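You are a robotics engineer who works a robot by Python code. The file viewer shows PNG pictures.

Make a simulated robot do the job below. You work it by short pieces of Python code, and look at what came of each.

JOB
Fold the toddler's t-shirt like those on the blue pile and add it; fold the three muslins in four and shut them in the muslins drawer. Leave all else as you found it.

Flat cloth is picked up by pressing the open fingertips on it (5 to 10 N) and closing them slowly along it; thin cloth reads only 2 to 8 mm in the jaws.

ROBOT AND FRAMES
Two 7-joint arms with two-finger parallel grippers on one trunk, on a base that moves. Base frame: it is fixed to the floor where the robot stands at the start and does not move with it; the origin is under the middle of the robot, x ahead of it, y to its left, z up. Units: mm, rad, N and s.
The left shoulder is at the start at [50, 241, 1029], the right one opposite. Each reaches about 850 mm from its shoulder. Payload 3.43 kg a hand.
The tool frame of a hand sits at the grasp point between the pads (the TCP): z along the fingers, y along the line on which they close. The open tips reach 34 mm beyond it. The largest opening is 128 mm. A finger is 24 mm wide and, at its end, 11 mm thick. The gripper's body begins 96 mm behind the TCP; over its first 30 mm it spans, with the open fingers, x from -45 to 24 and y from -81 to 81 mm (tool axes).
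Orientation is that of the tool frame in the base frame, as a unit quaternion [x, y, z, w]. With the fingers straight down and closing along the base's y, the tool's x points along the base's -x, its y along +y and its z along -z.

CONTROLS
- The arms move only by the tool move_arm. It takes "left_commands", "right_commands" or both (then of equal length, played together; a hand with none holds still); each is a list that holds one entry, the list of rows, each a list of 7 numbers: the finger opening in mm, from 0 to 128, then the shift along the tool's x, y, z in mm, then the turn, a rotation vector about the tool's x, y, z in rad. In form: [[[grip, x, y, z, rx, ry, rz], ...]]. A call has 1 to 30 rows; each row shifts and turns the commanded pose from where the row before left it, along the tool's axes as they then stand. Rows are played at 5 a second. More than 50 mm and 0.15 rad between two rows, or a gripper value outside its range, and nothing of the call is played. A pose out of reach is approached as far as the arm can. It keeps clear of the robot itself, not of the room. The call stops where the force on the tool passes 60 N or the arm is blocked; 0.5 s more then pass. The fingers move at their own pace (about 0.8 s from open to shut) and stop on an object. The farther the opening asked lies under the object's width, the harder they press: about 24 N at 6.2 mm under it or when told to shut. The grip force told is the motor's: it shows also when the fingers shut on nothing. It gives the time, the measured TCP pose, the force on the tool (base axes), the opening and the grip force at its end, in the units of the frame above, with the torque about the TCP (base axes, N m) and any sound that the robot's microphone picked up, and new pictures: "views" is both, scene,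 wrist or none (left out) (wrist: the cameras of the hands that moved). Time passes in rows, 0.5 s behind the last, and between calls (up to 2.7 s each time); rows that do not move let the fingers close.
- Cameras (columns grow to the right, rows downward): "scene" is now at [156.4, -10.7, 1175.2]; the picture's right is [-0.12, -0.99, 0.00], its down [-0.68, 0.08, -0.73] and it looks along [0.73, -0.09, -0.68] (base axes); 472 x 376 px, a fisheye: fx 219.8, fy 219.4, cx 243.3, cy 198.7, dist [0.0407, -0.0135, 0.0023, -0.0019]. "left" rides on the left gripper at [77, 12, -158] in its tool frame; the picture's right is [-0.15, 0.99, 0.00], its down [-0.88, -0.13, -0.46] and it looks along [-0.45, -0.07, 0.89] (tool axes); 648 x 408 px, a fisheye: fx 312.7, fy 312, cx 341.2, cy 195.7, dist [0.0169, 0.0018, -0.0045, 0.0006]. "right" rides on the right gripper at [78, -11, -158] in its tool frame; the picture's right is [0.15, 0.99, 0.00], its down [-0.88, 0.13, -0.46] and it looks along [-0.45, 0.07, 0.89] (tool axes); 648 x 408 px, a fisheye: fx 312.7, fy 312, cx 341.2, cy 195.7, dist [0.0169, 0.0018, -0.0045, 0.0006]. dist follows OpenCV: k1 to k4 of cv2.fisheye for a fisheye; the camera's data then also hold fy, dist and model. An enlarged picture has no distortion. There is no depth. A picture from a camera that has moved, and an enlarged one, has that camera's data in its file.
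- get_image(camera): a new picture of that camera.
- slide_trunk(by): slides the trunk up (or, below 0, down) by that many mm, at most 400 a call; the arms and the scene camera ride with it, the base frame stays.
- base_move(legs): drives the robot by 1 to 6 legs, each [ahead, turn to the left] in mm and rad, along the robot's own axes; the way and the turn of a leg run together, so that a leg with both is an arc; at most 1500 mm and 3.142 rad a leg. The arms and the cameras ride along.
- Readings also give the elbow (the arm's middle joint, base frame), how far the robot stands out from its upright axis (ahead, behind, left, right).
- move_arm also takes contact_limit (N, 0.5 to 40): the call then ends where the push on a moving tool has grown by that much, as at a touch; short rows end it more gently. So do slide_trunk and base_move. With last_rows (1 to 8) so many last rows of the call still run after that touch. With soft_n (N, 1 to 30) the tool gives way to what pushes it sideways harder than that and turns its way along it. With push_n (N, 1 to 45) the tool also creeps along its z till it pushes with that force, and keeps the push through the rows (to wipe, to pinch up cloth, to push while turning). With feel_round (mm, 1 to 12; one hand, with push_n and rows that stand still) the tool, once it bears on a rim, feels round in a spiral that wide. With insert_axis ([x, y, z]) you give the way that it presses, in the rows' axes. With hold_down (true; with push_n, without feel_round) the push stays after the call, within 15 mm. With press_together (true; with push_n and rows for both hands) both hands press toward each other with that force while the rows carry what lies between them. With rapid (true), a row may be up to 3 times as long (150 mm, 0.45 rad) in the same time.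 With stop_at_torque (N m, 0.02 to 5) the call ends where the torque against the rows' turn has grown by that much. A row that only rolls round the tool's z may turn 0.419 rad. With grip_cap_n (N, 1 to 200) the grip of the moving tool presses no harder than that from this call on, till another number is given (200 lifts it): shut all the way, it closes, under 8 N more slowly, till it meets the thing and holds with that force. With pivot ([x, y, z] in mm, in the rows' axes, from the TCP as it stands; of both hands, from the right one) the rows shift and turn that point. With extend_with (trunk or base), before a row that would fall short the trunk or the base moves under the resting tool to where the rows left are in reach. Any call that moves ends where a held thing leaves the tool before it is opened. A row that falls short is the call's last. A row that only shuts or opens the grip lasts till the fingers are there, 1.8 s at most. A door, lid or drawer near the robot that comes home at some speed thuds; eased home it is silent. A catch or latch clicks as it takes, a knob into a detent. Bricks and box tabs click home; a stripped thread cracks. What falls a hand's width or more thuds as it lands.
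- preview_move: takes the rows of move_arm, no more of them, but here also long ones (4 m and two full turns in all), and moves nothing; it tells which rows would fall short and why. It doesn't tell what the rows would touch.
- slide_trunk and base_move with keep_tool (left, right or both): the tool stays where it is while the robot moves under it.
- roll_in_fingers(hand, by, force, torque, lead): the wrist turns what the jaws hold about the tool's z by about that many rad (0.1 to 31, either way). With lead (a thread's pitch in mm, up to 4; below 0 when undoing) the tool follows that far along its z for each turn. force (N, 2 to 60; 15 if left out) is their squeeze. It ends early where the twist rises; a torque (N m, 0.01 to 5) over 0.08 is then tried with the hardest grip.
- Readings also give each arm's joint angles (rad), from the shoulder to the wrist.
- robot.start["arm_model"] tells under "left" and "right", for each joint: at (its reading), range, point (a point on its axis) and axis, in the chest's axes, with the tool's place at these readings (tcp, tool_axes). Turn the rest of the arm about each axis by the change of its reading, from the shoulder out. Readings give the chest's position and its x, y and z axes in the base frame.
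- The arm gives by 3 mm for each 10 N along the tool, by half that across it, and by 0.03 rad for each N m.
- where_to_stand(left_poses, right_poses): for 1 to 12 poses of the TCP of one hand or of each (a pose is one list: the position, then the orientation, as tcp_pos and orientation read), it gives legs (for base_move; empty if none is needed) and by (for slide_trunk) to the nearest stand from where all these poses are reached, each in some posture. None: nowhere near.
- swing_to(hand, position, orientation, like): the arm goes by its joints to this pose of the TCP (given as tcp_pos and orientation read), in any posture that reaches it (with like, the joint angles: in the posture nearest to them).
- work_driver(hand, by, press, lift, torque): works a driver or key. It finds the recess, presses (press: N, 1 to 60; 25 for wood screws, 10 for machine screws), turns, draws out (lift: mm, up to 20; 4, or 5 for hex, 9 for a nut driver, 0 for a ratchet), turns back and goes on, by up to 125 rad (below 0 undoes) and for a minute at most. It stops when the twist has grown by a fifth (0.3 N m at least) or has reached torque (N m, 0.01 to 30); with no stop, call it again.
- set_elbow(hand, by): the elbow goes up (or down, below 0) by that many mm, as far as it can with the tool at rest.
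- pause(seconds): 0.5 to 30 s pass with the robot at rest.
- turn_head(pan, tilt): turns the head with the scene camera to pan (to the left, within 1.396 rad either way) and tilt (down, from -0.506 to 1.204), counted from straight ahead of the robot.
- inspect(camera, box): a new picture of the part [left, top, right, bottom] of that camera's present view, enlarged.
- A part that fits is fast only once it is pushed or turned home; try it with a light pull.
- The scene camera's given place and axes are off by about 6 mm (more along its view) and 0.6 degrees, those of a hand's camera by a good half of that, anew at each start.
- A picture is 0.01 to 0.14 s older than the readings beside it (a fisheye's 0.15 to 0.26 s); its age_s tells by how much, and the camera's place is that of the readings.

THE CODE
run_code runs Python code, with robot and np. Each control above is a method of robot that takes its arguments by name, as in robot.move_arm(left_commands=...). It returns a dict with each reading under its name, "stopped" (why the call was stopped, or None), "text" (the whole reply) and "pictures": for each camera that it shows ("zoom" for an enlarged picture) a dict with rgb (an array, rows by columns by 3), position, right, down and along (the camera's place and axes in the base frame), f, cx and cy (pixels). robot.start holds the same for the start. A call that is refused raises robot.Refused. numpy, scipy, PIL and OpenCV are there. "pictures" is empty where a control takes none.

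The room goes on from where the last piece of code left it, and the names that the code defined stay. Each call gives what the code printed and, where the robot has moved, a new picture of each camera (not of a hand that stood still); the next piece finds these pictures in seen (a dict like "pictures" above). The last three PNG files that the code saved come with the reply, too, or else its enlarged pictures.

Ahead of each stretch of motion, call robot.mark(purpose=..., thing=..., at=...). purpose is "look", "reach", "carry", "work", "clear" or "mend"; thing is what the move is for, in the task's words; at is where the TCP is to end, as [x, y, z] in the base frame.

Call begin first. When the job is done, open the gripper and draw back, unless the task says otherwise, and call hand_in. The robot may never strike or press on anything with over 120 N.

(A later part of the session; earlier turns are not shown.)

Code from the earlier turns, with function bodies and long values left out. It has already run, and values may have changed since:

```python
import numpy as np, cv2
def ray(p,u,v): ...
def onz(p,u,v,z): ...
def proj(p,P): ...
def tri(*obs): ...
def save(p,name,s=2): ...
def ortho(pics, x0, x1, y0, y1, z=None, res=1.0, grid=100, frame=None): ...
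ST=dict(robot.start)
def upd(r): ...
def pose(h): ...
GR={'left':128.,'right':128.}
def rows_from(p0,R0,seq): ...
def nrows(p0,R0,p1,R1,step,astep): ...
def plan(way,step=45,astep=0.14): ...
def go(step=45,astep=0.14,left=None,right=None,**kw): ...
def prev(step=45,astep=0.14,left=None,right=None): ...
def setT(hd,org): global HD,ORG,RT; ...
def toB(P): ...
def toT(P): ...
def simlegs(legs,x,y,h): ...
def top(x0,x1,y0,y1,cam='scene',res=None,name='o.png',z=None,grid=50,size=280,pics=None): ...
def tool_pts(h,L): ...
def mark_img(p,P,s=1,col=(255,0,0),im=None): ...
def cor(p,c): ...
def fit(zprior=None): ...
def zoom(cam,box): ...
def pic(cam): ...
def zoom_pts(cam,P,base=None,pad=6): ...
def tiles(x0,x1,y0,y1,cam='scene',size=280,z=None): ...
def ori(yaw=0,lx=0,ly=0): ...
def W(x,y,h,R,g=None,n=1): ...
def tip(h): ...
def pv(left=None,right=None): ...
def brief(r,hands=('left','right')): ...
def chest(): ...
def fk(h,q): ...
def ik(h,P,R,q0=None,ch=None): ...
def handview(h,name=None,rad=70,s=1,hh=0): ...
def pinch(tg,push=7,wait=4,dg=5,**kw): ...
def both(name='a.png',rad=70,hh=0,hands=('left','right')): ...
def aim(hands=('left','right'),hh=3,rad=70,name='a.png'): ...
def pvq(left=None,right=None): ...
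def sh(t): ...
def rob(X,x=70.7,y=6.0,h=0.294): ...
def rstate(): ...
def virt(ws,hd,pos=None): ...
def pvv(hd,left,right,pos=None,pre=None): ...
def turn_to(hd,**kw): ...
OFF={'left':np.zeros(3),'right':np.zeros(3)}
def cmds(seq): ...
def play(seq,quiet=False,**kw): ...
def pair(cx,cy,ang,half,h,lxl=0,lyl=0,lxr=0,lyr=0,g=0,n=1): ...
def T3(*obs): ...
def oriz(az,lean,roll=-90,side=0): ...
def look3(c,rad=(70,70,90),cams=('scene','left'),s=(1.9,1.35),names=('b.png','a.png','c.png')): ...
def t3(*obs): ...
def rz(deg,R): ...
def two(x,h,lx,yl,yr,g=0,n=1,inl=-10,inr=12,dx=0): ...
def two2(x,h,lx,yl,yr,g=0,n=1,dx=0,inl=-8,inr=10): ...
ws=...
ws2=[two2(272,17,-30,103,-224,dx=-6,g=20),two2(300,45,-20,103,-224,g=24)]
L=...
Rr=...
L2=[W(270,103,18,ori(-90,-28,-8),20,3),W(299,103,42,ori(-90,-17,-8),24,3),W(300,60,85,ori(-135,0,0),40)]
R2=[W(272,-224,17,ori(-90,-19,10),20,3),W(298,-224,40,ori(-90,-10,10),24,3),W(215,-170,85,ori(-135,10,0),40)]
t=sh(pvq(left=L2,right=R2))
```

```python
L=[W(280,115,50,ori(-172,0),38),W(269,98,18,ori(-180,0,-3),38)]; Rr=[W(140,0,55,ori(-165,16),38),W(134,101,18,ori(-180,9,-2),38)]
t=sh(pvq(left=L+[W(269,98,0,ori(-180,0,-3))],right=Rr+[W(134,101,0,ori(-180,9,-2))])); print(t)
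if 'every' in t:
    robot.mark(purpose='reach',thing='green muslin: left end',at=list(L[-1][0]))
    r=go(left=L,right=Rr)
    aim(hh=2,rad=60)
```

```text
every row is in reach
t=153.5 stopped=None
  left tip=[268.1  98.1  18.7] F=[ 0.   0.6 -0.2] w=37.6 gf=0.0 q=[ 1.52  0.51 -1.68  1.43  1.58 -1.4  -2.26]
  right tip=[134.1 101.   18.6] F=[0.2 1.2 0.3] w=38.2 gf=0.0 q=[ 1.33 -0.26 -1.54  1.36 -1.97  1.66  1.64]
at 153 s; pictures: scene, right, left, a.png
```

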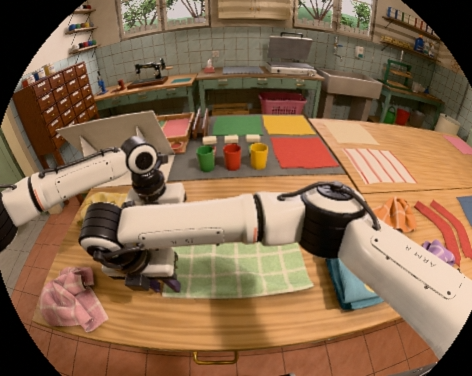

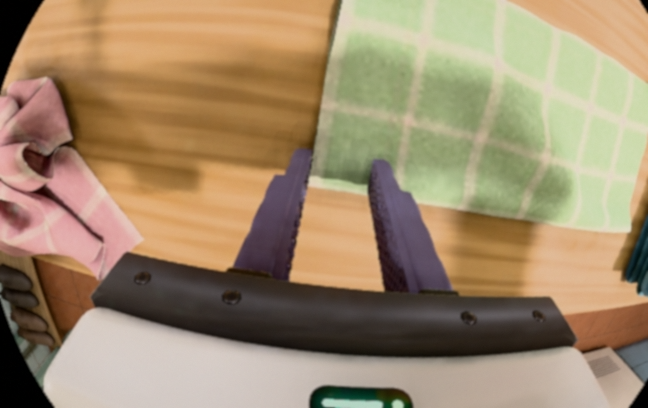

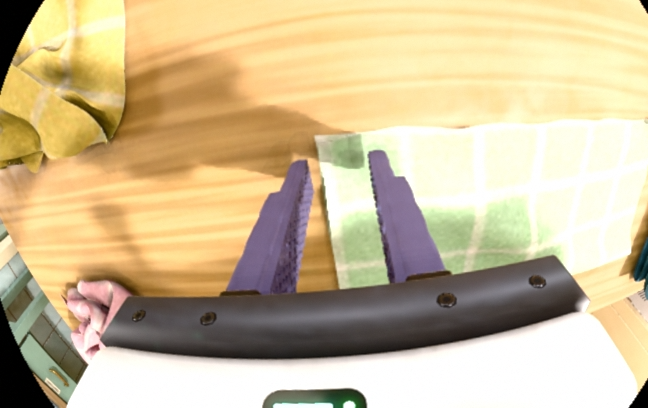

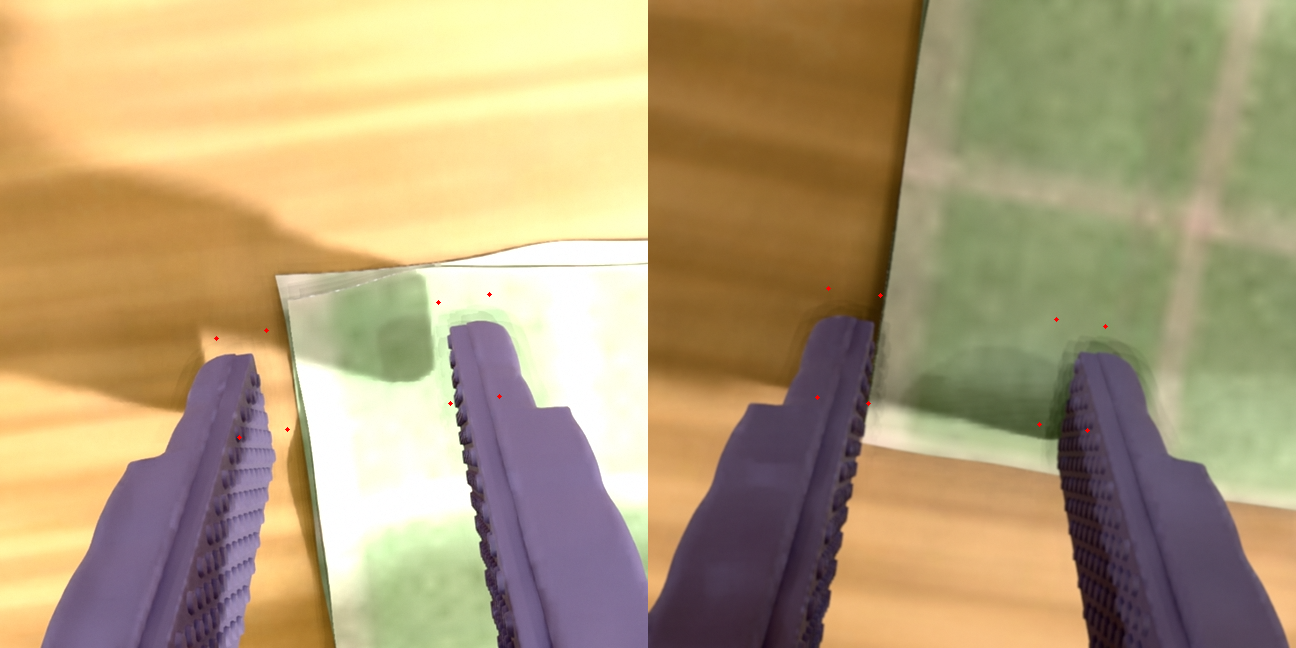

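```python
def pinch(tg,push=7,wait=3,dg=5,**kw):
    seq=plan({h:[W(*v)] for h,v in tg.items()},step=20)
    n=int(np.ceil(max(GR[h] for h in tg)/dg))
    for h in seq:
        g,p,R=seq[h][-1]
        seq[h]+=[(g,p,R)]*wait+[(g*(1-(k+1)/n),p,R) for k in range(n)]+[(0,p,R)]*2
    r=play(seq,push_n=push,**kw)
    if r['stopped'] and 'left the tool' in r['stopped']:   # finish closing where the hands are
        seq={}
        for h in tg:
            p,R=pose(h); g=ST[h+'_grip_width']; m=4
            seq[h]=[(g*(1-(k+1)/m),p,R) for k in range(m)]+[(0,p,R)]*2; OFF[h]=np.zeros(3)
        r=play(seq,push_n=push)
    return r
robot.mark(purpose='work',thing='green muslin: pinch the left end',at=list(W(268,98,0,ori(-180))[0]))
r=pinch({'left':(268,98,6,ori(-180,0,-3)),'right':(134,102,8,ori(-180,9,-2))})
if not r['stopped'] and min(r['left_grip_width'],r['right_grip_width'])>1.2:
    robot.mark(purpose='work',thing='green muslin: fold it in four',at=list(W(267,80,45,ori(-180))[0]))
    r=go(left=[W(267,82,45,ori(-180,0,2),0,3)],right=[W(133,86,45,ori(-180,12,2),0,3)])
_=both(hh=25,rad=90)
_=top(40,340,-300,160,z=803,res=0.5,grid=50)
```

```text
t=158.6 stopped=None
  left tip=[269.9  96.3   1.8] F=[-2.1 -1.1  6.4] w=10.9 gf=22.2 q=[ 1.48  0.51 -1.68  1.44  1.54 -1.35 -2.26]
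  right tip=[135.6 100.8   3.9] F=[-0.3  0.1  6.6] w=3.8 gf=23.3 q=[ 1.31 -0.25 -1.56  1.35 -1.99  1.62  1.63]
t=159.7 stopped=None
  left tip=[266.1  80.4  42.8] F=[-0.5  0.3  0.4] w=10.8 gf=22.0 q=[ 1.56  0.42 -1.67  1.42  1.57 -1.5  -2.19]
  right tip=[134.  86.  45.] F=[ 0.3 -0.   0.5] w=3.7 gf=24.1 q=[ 1.36 -0.15 -1.51  1.56 -1.99  1.66  1.72]
at 160 s; pictures: scene, right, left, a.png, o.png
```

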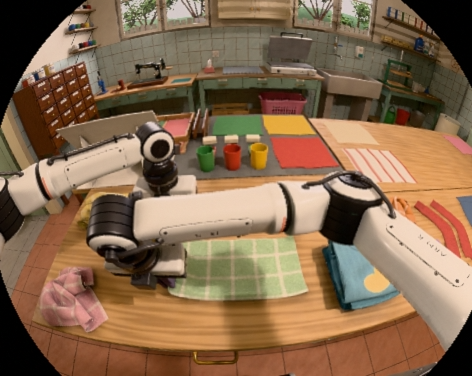

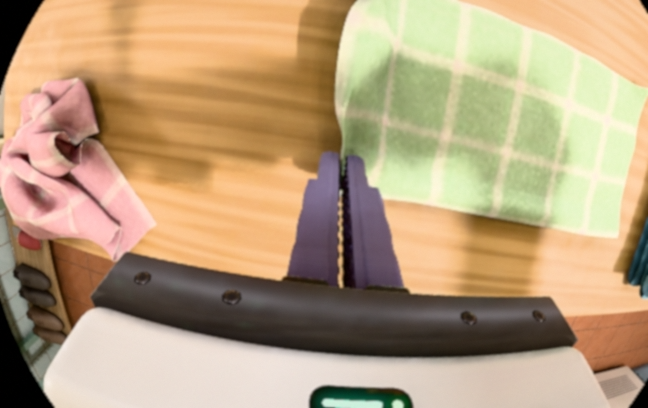

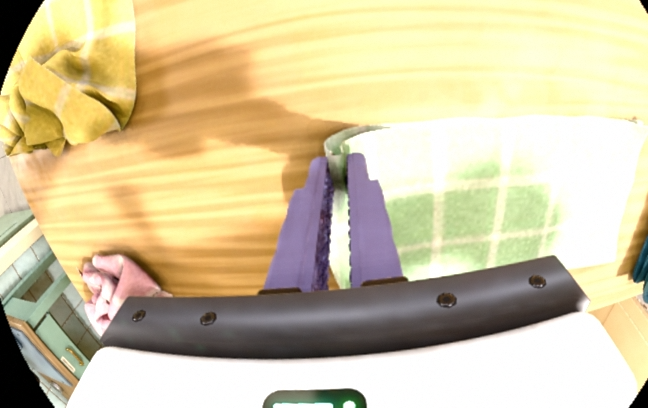

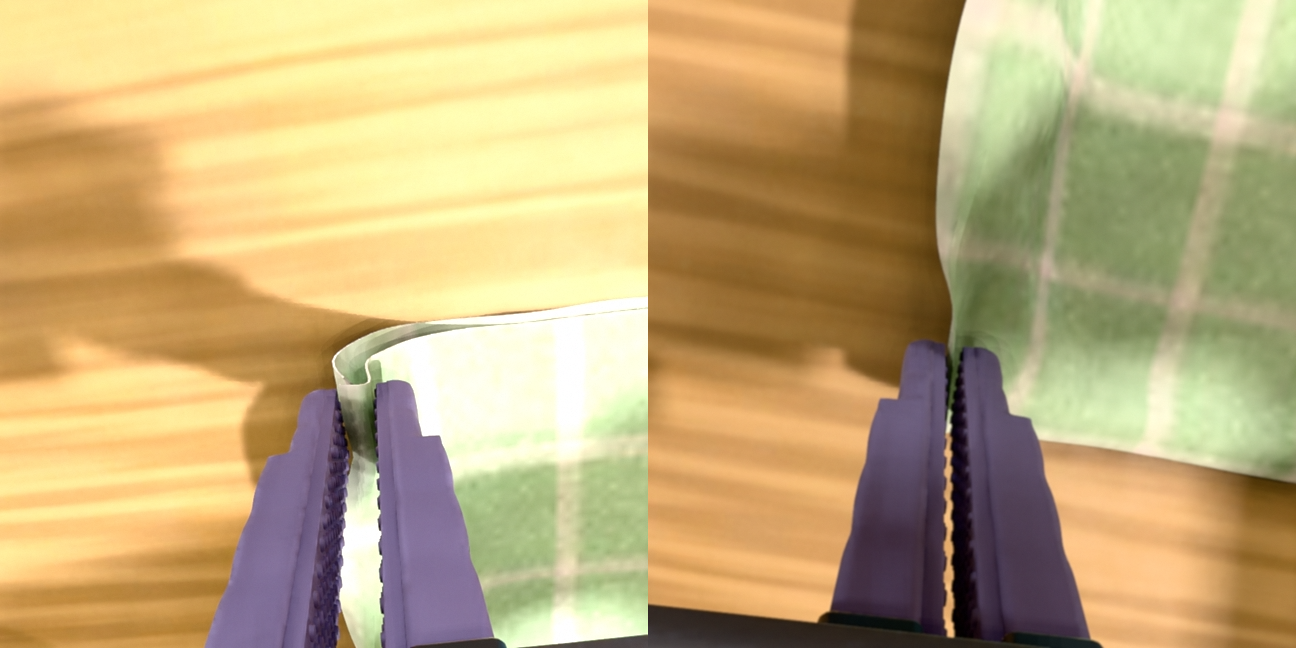

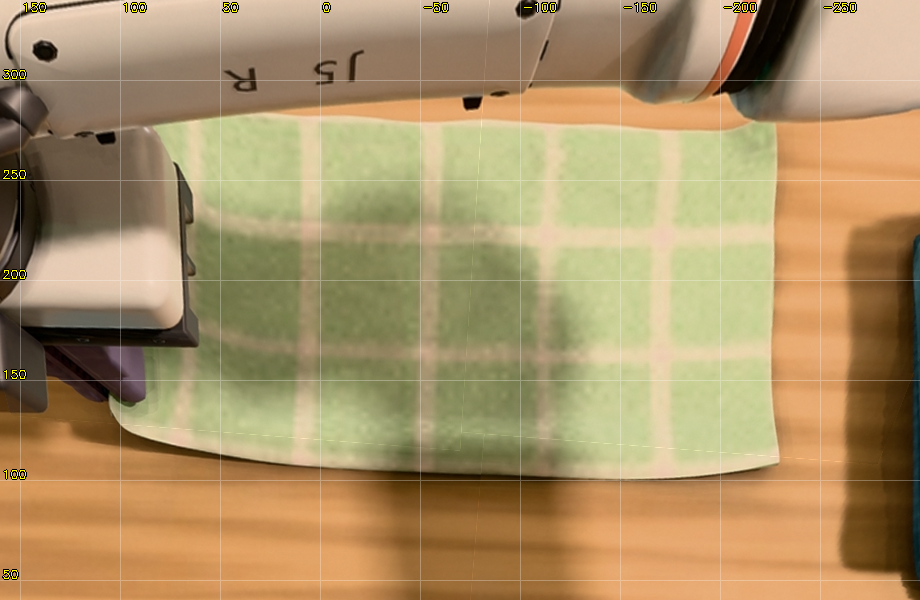

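```python
L=[W(265,30,92,ori(-180,0,5),0),W(262,-55,118,ori(-180,0,10),0)]
Rr=[W(132,32,92,ori(-180,14,5),0),W(129,-55,118,ori(-180,16,10),0)]
t=sh(pvq(left=L,right=Rr)); print(t)
if 'every' in t:
    robot.mark(purpose='work',thing='green muslin: fold it in four',at=list(W(257,-195,15,ori(-180,0,25))[0]))
    r=go(left=L,right=Rr,step=25)
    r=turn_to(-22,keep_tool='both'); brief(r)
    for ly in (35,30,25,20,12):
        L=[W(260,-125,92,ori(-180,0,ly*.6),0),W(258,-174,52,ori(-180,0,ly*.85),0),W(257,-195,17,ori(-180,0,ly),0,3)]
        Rr=[W(127,-125,92,ori(-180,16,ly*.6),0),W(126,-174,52,ori(-180,15,ly*.85),0),W(125,-195,18,ori(-180,13,ly),0,3)]
        L2=[W(257,-200,20,ori(-180,0,ly-2),22,3),W(257,-228,27,ori(-180,2,ly-14),30,3)]
        R2=[W(125,-200,21,ori(-180,13,ly-2),22,3),W(125,-228,28,ori(-180,13,ly-14),30,3)]
        t=sh(pvq(left=L+L2,right=Rr+R2)); print(ly,t)
        if 'every' in t: break
    _=top(40,340,-300,60,z=803,res=0.5,grid=50)
```

```text
every row is in reach
t=161.8 stopped=None
  left tip=[260.6 -53.  116.6] F=[ 0.1  0.3 -0.3] w=10.9 gf=22.5 q=[ 1.69 -0.07 -1.64  1.05  1.63 -1.72 -2.08]
  right tip=[127.6 -56.3 117. ] F=[ 0.2 -0.   0.2] w=3.7 gf=24.4 q=[ 1.4   0.4  -1.32  2.21 -1.91  1.71  1.78]
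turn None [-246.8  -61.9  -21.4]
t=166.1 stopped=None
  left tip=[260.  -48.4 117. ] F=[0.  0.  0.4] w=10.9 gf=22.7 q=[ 1.73  0.61 -1.68  1.65  1.67 -1.72 -1.73]
  right tip=[126.8 -54.2 117. ] F=[-0.5 -0.3 -0.5] w=3.7 gf=23.1 q=[ 1.43 -0.03 -1.38  1.85 -1.92  1.59  1.45]
35 left hand would fall short: row 4, 5, 6, 7, 8, 9, 10 (row 4: the arm would meet the robot's body; short by 12.0 mm and 0.017 rad; the last pose is in reach with the trunk moved by -100.0 mm
30 left hand would fall short: row 5, 6, 7, 8 (row 5: the arm would meet the robot's body; short by 6.0 mm and 0.017 rad; the last pose is in reach with the trunk moved by -100.0 mm
25 every row is in reach
at 166 s; pictures: scene, right, left, o.png
```

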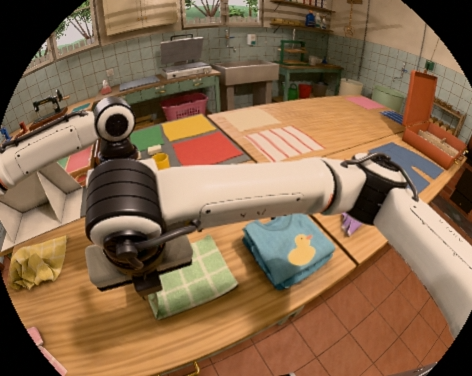

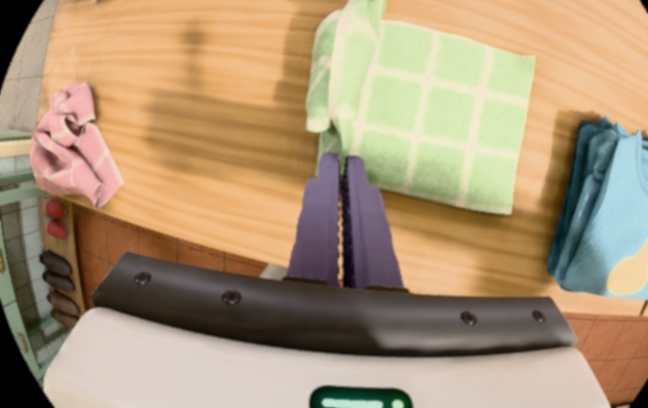

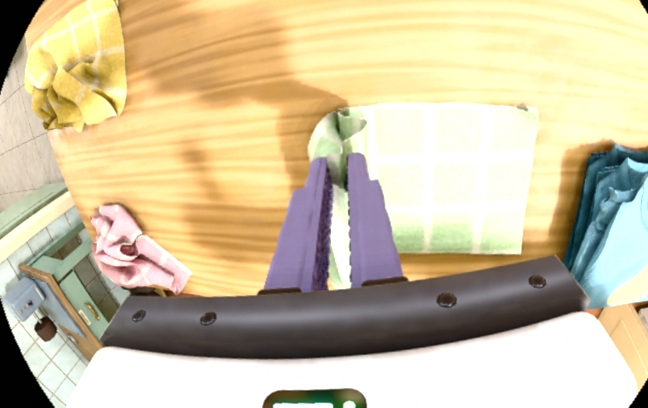

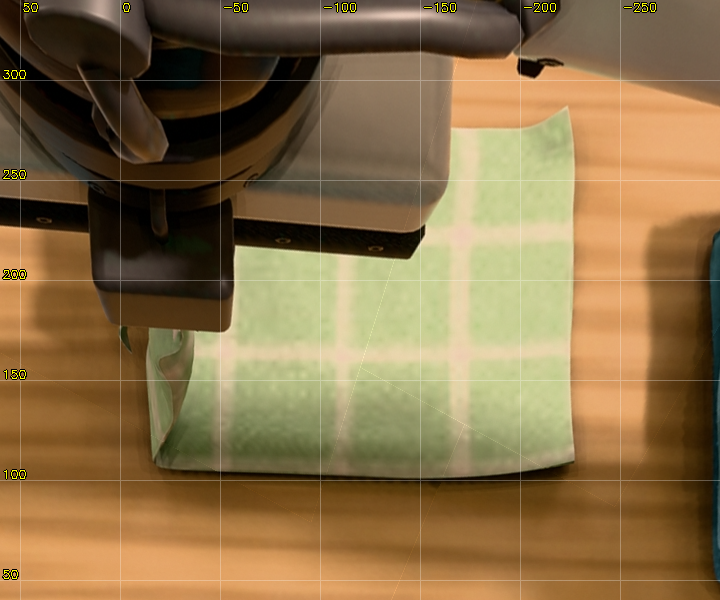

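```python
a=zoom('right',[270,0,430,170]); b=zoom('left',[270,90,420,300]); save(a,'a.png',1.4); save(b,'b.png',1.4)
c=zoom('scene',[120,260,200,330]); save(c,'c.png',1.6)
```

```text
at 166 s; pictures: a.png, b.png, c.png
```

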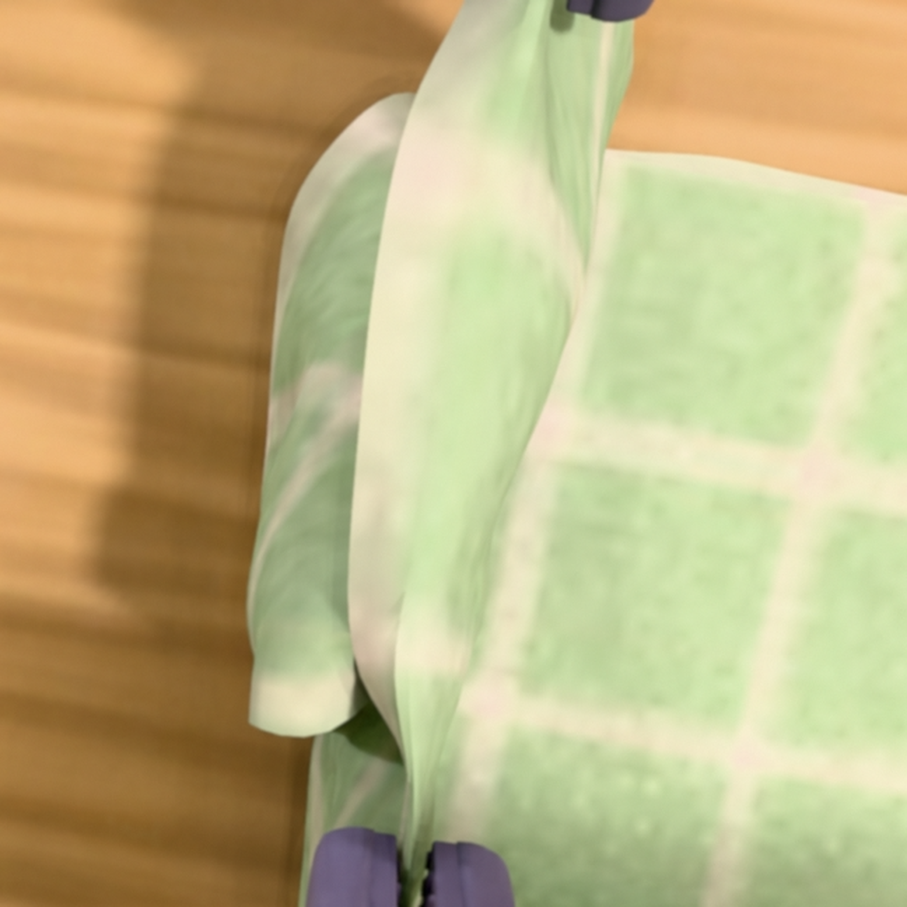

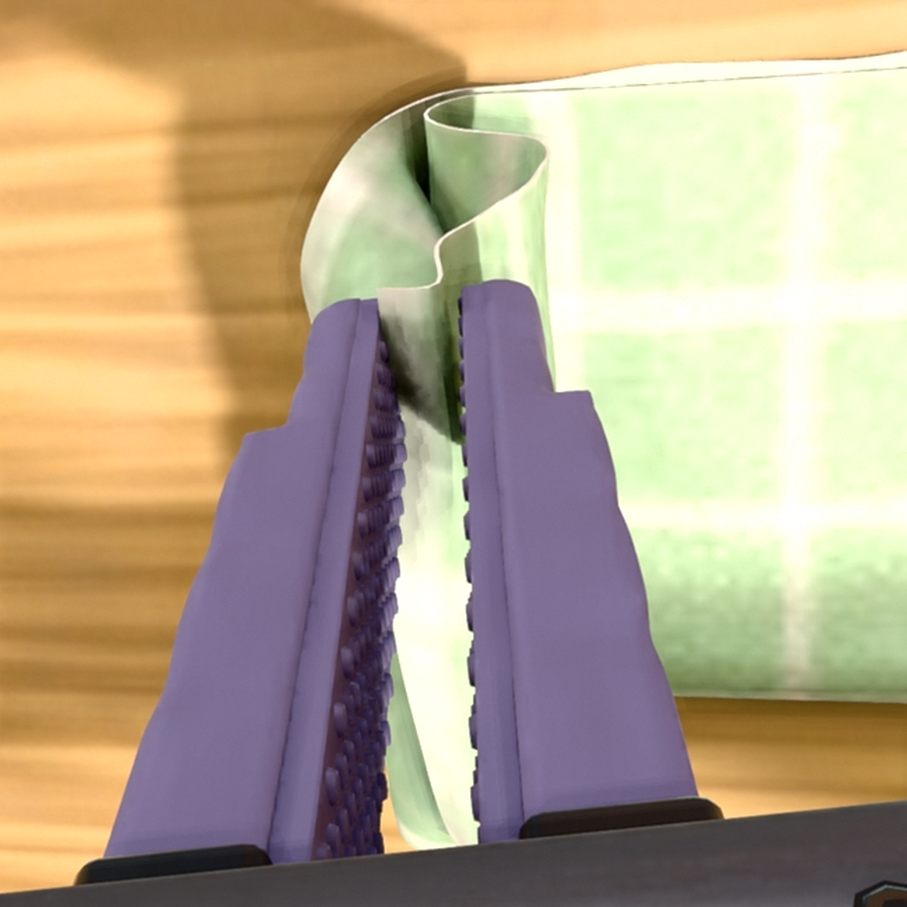

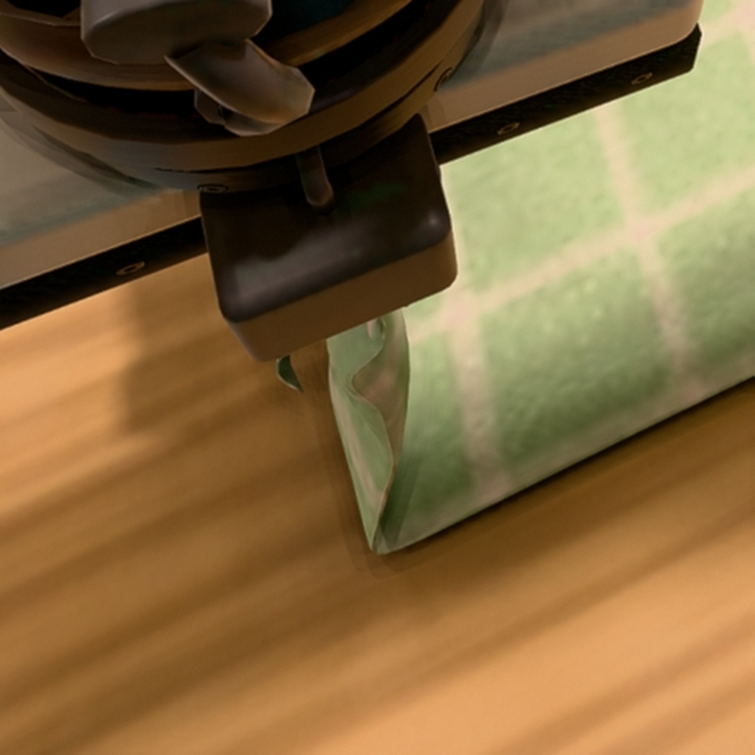

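```python
robot.mark(purpose='work',thing='green muslin: fold it in four',at=list(L[-1][0]))
r=go(left=L,right=Rr,step=30)
_=top(40,340,-300,60,z=805,res=0.45,grid=20)
_=both(hh=10,rad=110)
```

```text
t=168.4 stopped=None
  left tip=[ 257.8 -194.3   16.5] F=[ 0.1 -0.1  0.5] w=11.0 gf=22.4 q=[ 1.5  -0.19 -1.83  0.67  1.58 -1.78 -1.91]
  right tip=[ 126.1 -193.9   17.2] F=[-0.   0.1  0.2] w=3.6 gf=24.4 q=[ 1.11  0.6  -1.35  1.99 -1.87  1.19  0.95]
at 168 s; pictures: scene, right, left, o.png, a.png
```

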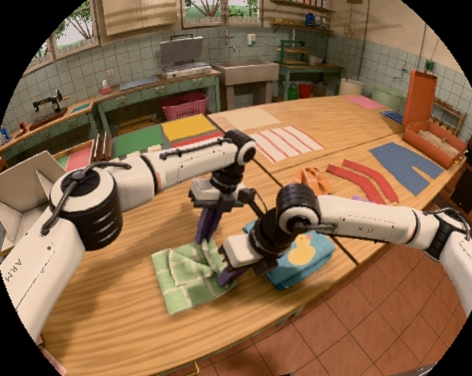

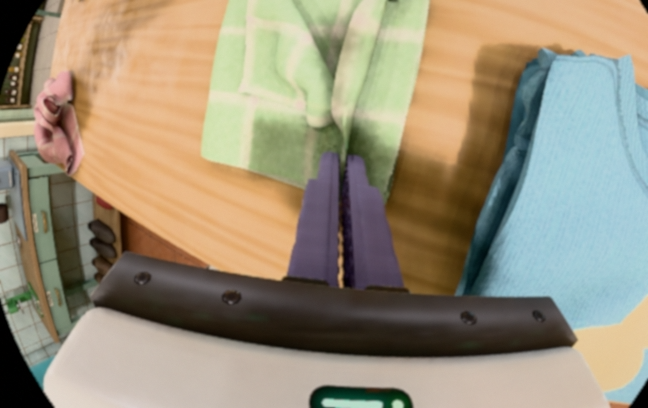

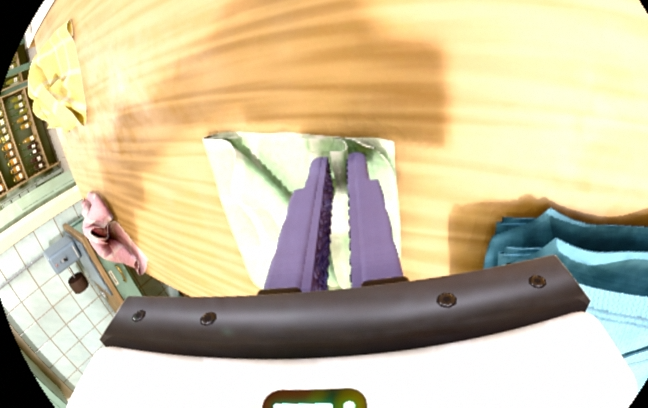

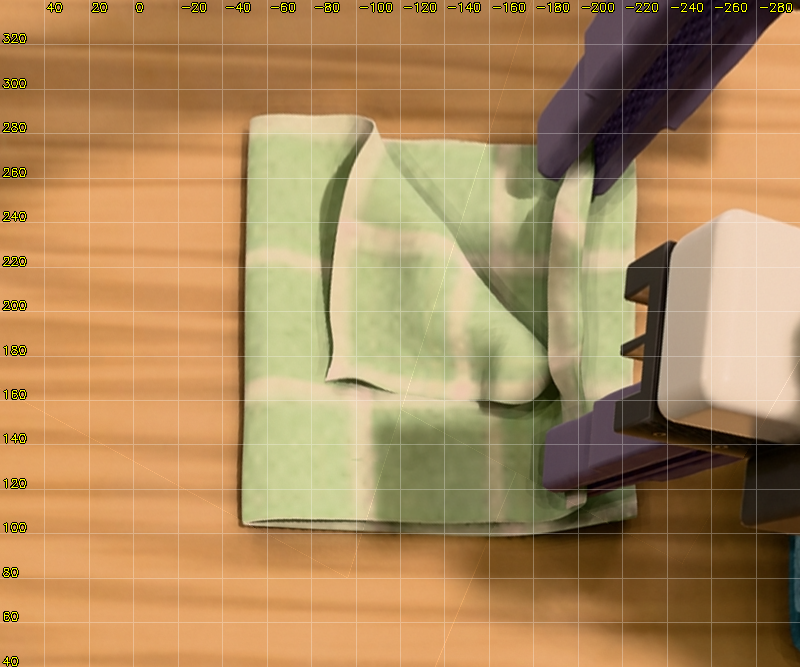

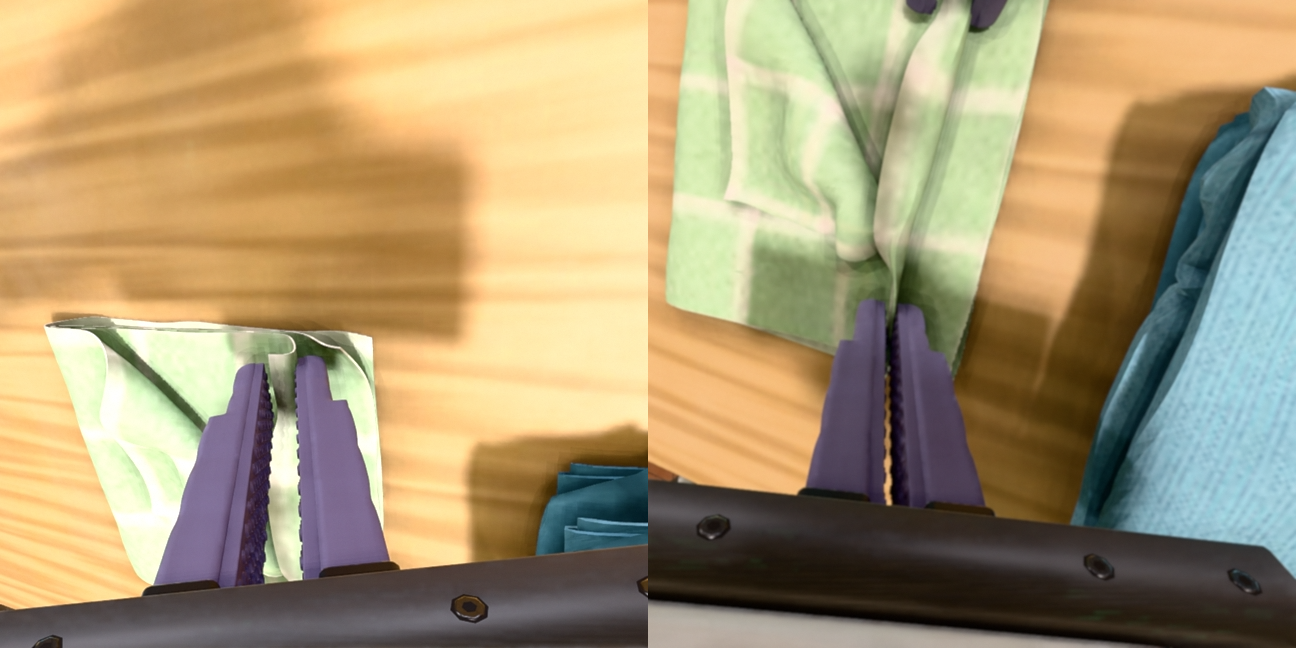

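```python
L3=L2+[W(265,-190,90,ori(-170,5,0),30)]; R3=R2+[W(130,-215,90,ori(-165,14,0),30)]
t=sh(pvq(left=L3,right=R3)); print(t)
if 'every' in t:
    robot.mark(purpose='clear',thing='green muslin: right end',at=list(L3[-1][0]))
    r=go(left=L3,right=R3,step=30)
    b,a,c=look3([195,-140,10],rad=(100,100,10),cams=('scene','left','right'))
```

```text
every row is in reach
t=171.0 stopped=None
  left tip=[ 264.6 -190.8   90.7] F=[-0.3 -0.4  0.3] w=29.7 gf=0.0 q=[ 1.66  0.32 -1.66  1.43  1.58 -1.52 -1.48]
  right tip=[ 130.7 -216.4   88.9] F=[-0.9 -0.5  0.7] w=29.6 gf=0.1 q=[ 1.43  0.34 -1.42  2.   -1.88  1.64  0.97]
at 171 s; pictures: scene, right, left, b.png, a.png, c.png
```

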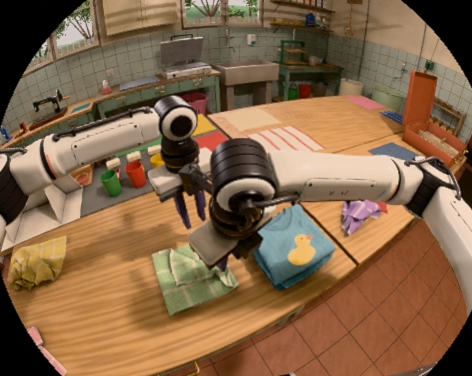

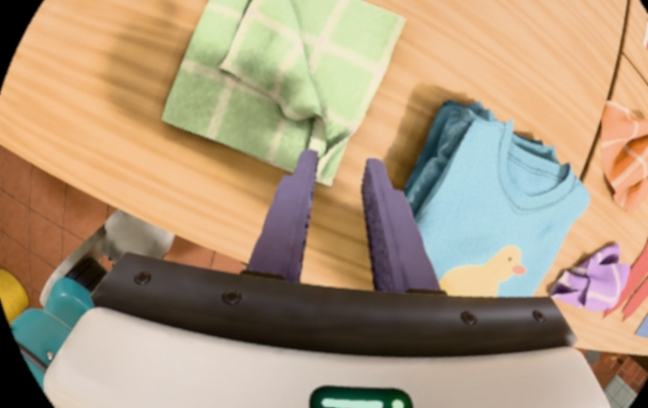

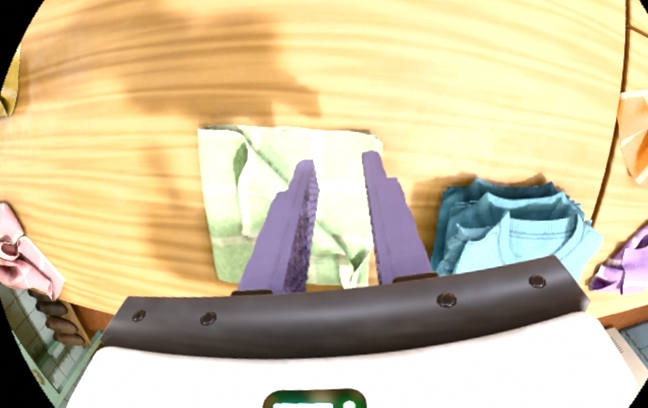

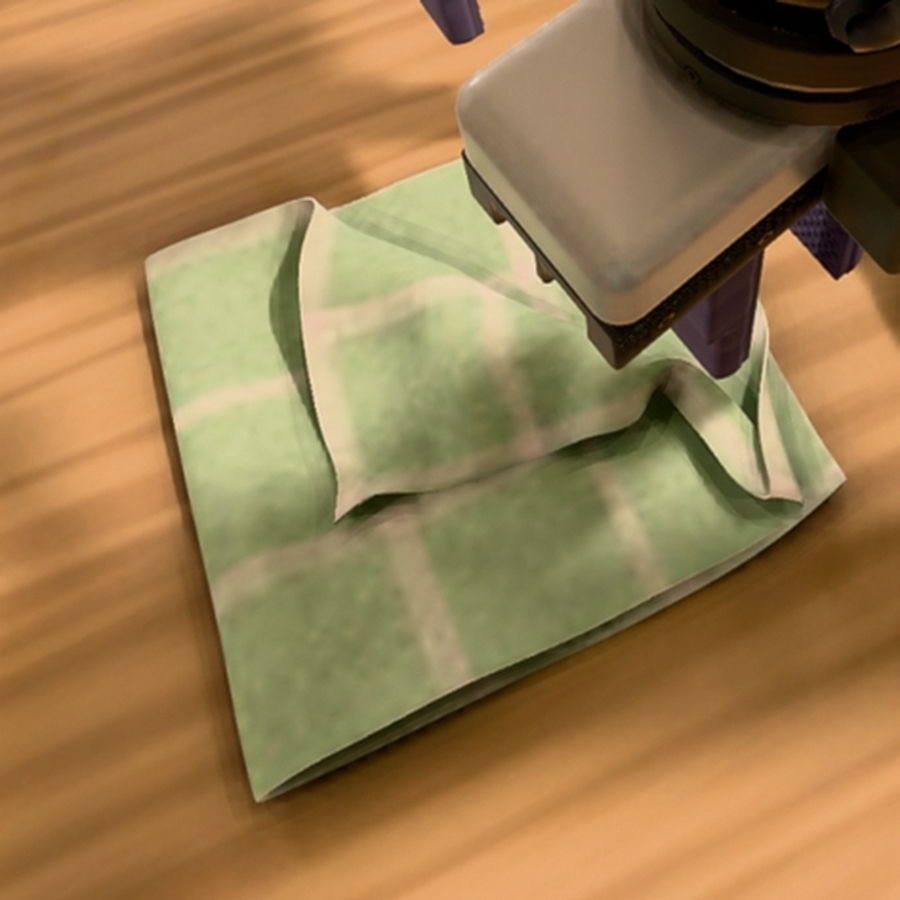

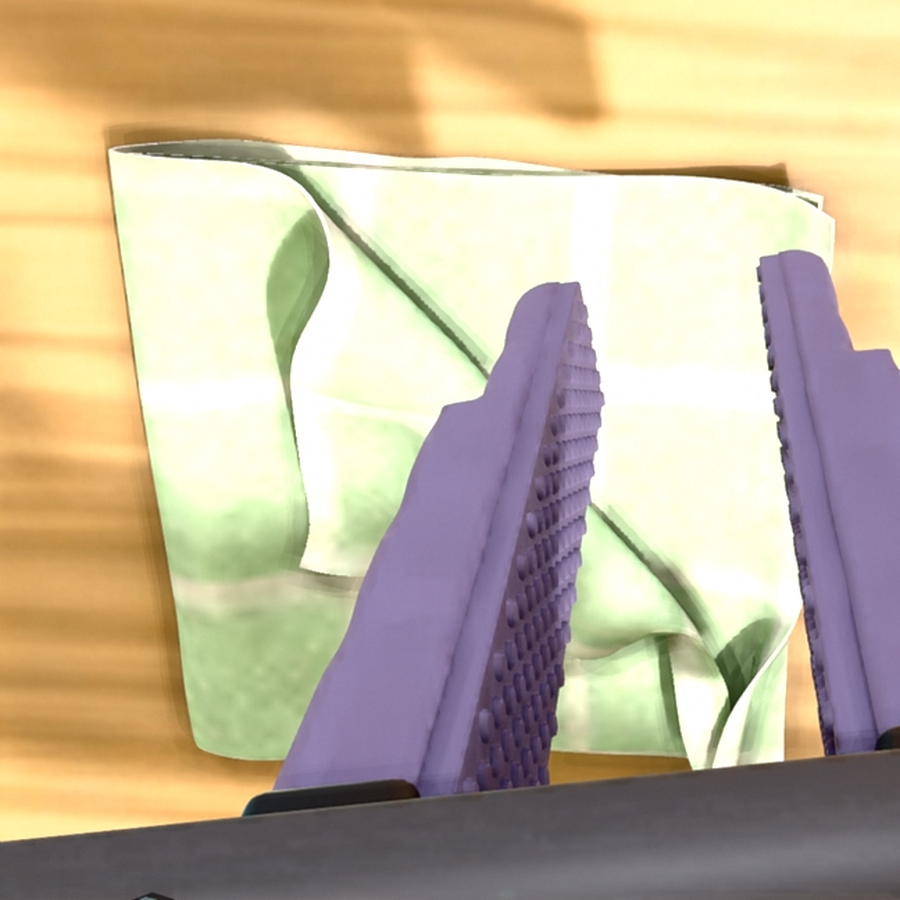

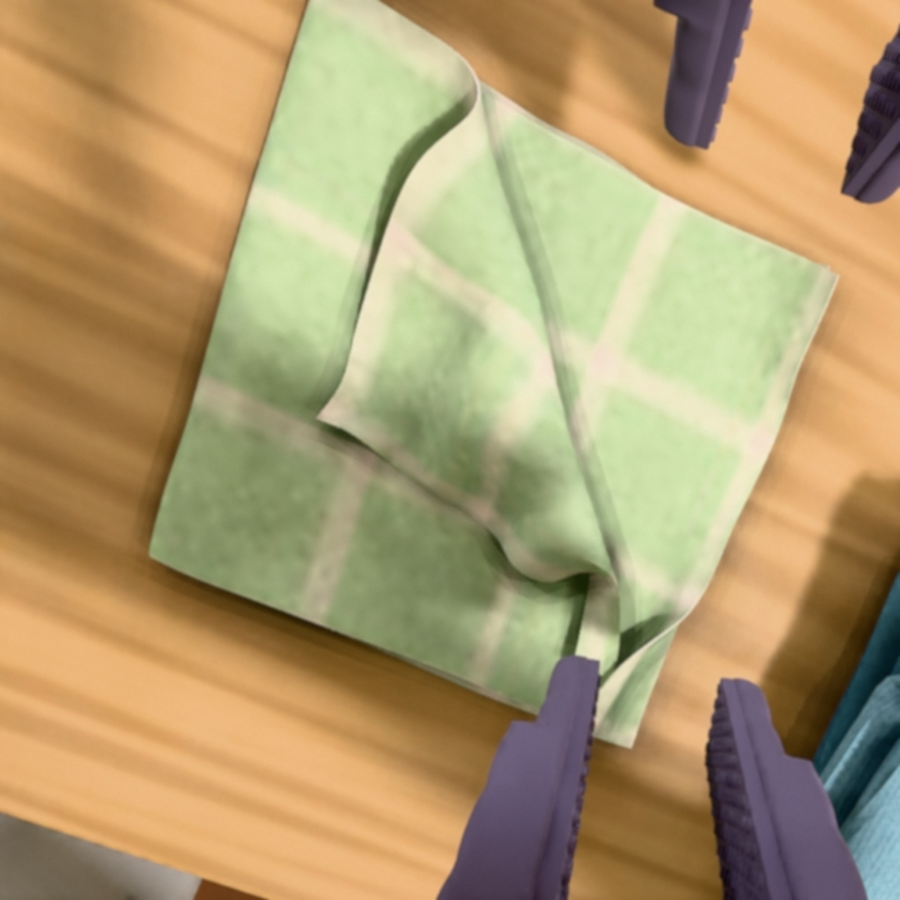

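```python
for nm,o in [('corner',((b,335,521),(a,300,567),(c,317,417))),('edge kink',((b,375,494),(c,343,429))),('cross below',((b,398,520),(c,358,460))),('arch',((b,302,250),(a,326,250),(c,440,140))),('edge stripe',((b,306,330),(a,291,400),(c,387,232))),('fold left far',((b,146,262),(a,110,150))),('fold near',((b,256,801),(c,150,553))),('stripe left',((b,215,597),(c,200,390))),('far right',((a,833,220),(c,838,273))),('near right',((b,846,480),(c,632,747))),('bump',((b,668,378),(c,592,574)))]:
    print(nm,*t3(*o))
```

```text
corner [165.9 -88.2  10.5] [0.3 0.2 0.4]
edge kink [ 165.3 -100.1   16.6] [1.4 1.4]
cross below [ 158.7 -104.1    7.8] [0.7 0.7]
arch [ 256.3 -102.8   16.2] [0.9 2.7 2.9]
edge stripe [221.9 -96.9  25.8] [0.9 0.5 0.8]
fold left far [279.4 -56.3  14. ] [0.2 0.2]
fold near [103.3 -50.5   8.4] [0.2 0.2]
stripe left [159.3 -53.1  12.1] [0.3 0.3]
far right [ 269.9 -225.9   28.9] [0.2 0.2]
near right [ 102.8 -226.1   13.8] [0.6 0.6]
bump [ 154.9 -190.3   20.3] [0.8 0.8]
at 171 s; pictures: none, as the robot has not moved
```

```python
R_=ori(-90,25)
L=[W(290,-20,120,ori(-140,5,0),36),W(230,170,140,ori(-110,5,0),36)]
Rr=[W(140,-170,75,ori(-130,20),40),W(168,-103,22,R_,40)]
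t=sh(pvq(left=L+[L[-1]]*4,right=Rr+[W(189,-103,18,R_),W(205,-125,55,ori(-115,12,5)),W(235,-170,55,ori(-150,5,18)),W(256,-203,20,ori(-180,5,28))])); print(t)
if 'every' in t:
    robot.mark(purpose='mend',thing='green muslin: turned-back corner',at=list(W(189,-103,18,R_)[0]))
    r=go(left=L,right=Rr)
    b,c=look3([175,-100,15],rad=(45,45,15),cams=('scene','right'))
```

```text
every row is in reach
t=173.9 stopped=None
  left tip=[227.5 166.1 140. ] F=[-0.  -0.6 -0.6] w=35.8 gf=0.0 q=[ 1.8   1.49 -1.59  2.17  1.63 -1.7  -0.87]
  right tip=[ 168.3 -103.2   24.9] F=[0.  0.  0.1] w=39.7 gf=0.1 q=[ 1.49 -0.01 -1.75  1.82 -2.13  1.4  -0.02]
at 174 s; pictures: scene, right, left, b.png, a.png
```

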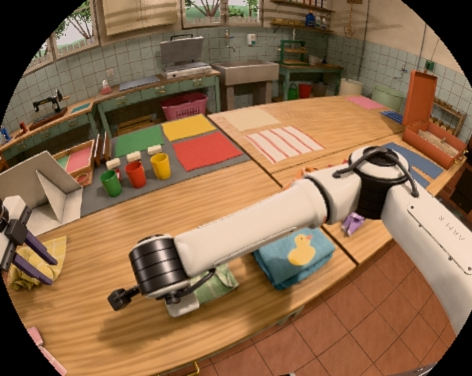

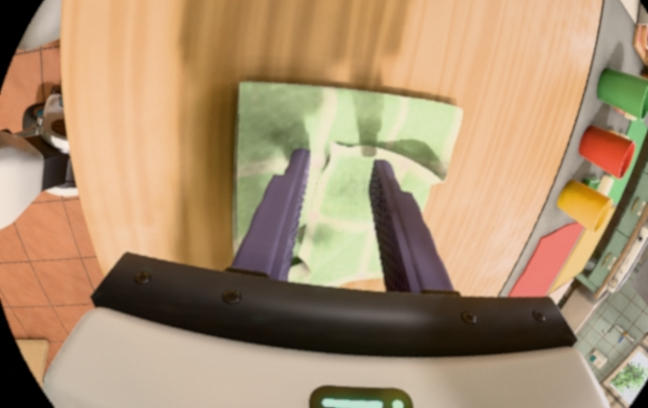

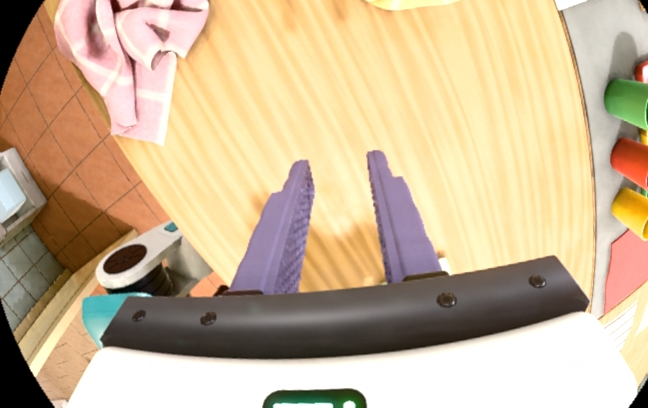

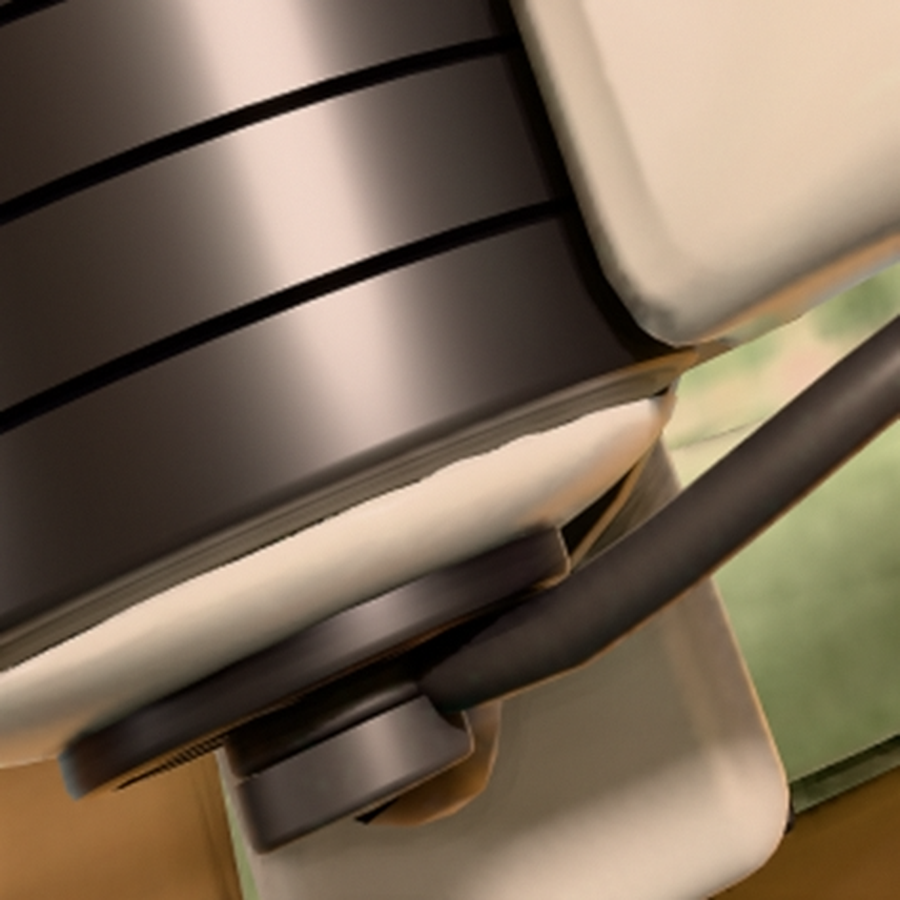

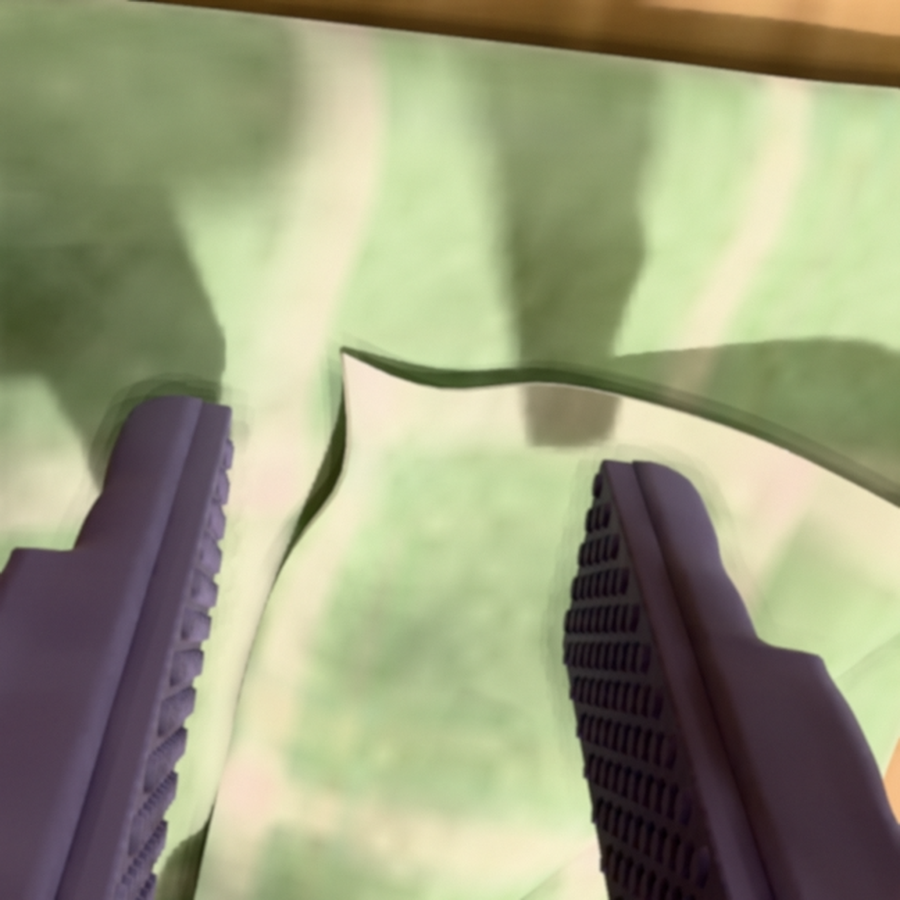

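```python
robot.mark(purpose='mend',thing='green muslin: turned-back corner',at=list(W(181,-103,12,R_)[0]))
r=go(right=[W(171,-102,18,R_,40,2),W(180,-102,16,R_,32,2),W(182,-102,12,R_,0,6),W(182,-102,12,R_,0,2)])
if r['right_grip_width']>1.0:
    r=go(right=[W(190,-110,36,ori(-98,20,2),0,3)])
b,c=look3([185,-105,20],rad=(60,60,20),cams=('left','right'))
```

```text
t=177.2 stopped=None
  right tip=[ 181.8 -101.1   11.1] F=[-0.1 -0.4  0.8] w=0.2 gf=16.9 q=[ 1.46 -0.03 -1.77  1.76 -2.16  1.36 -0.05]
at 177 s; pictures: scene, right, b.png, a.png
```

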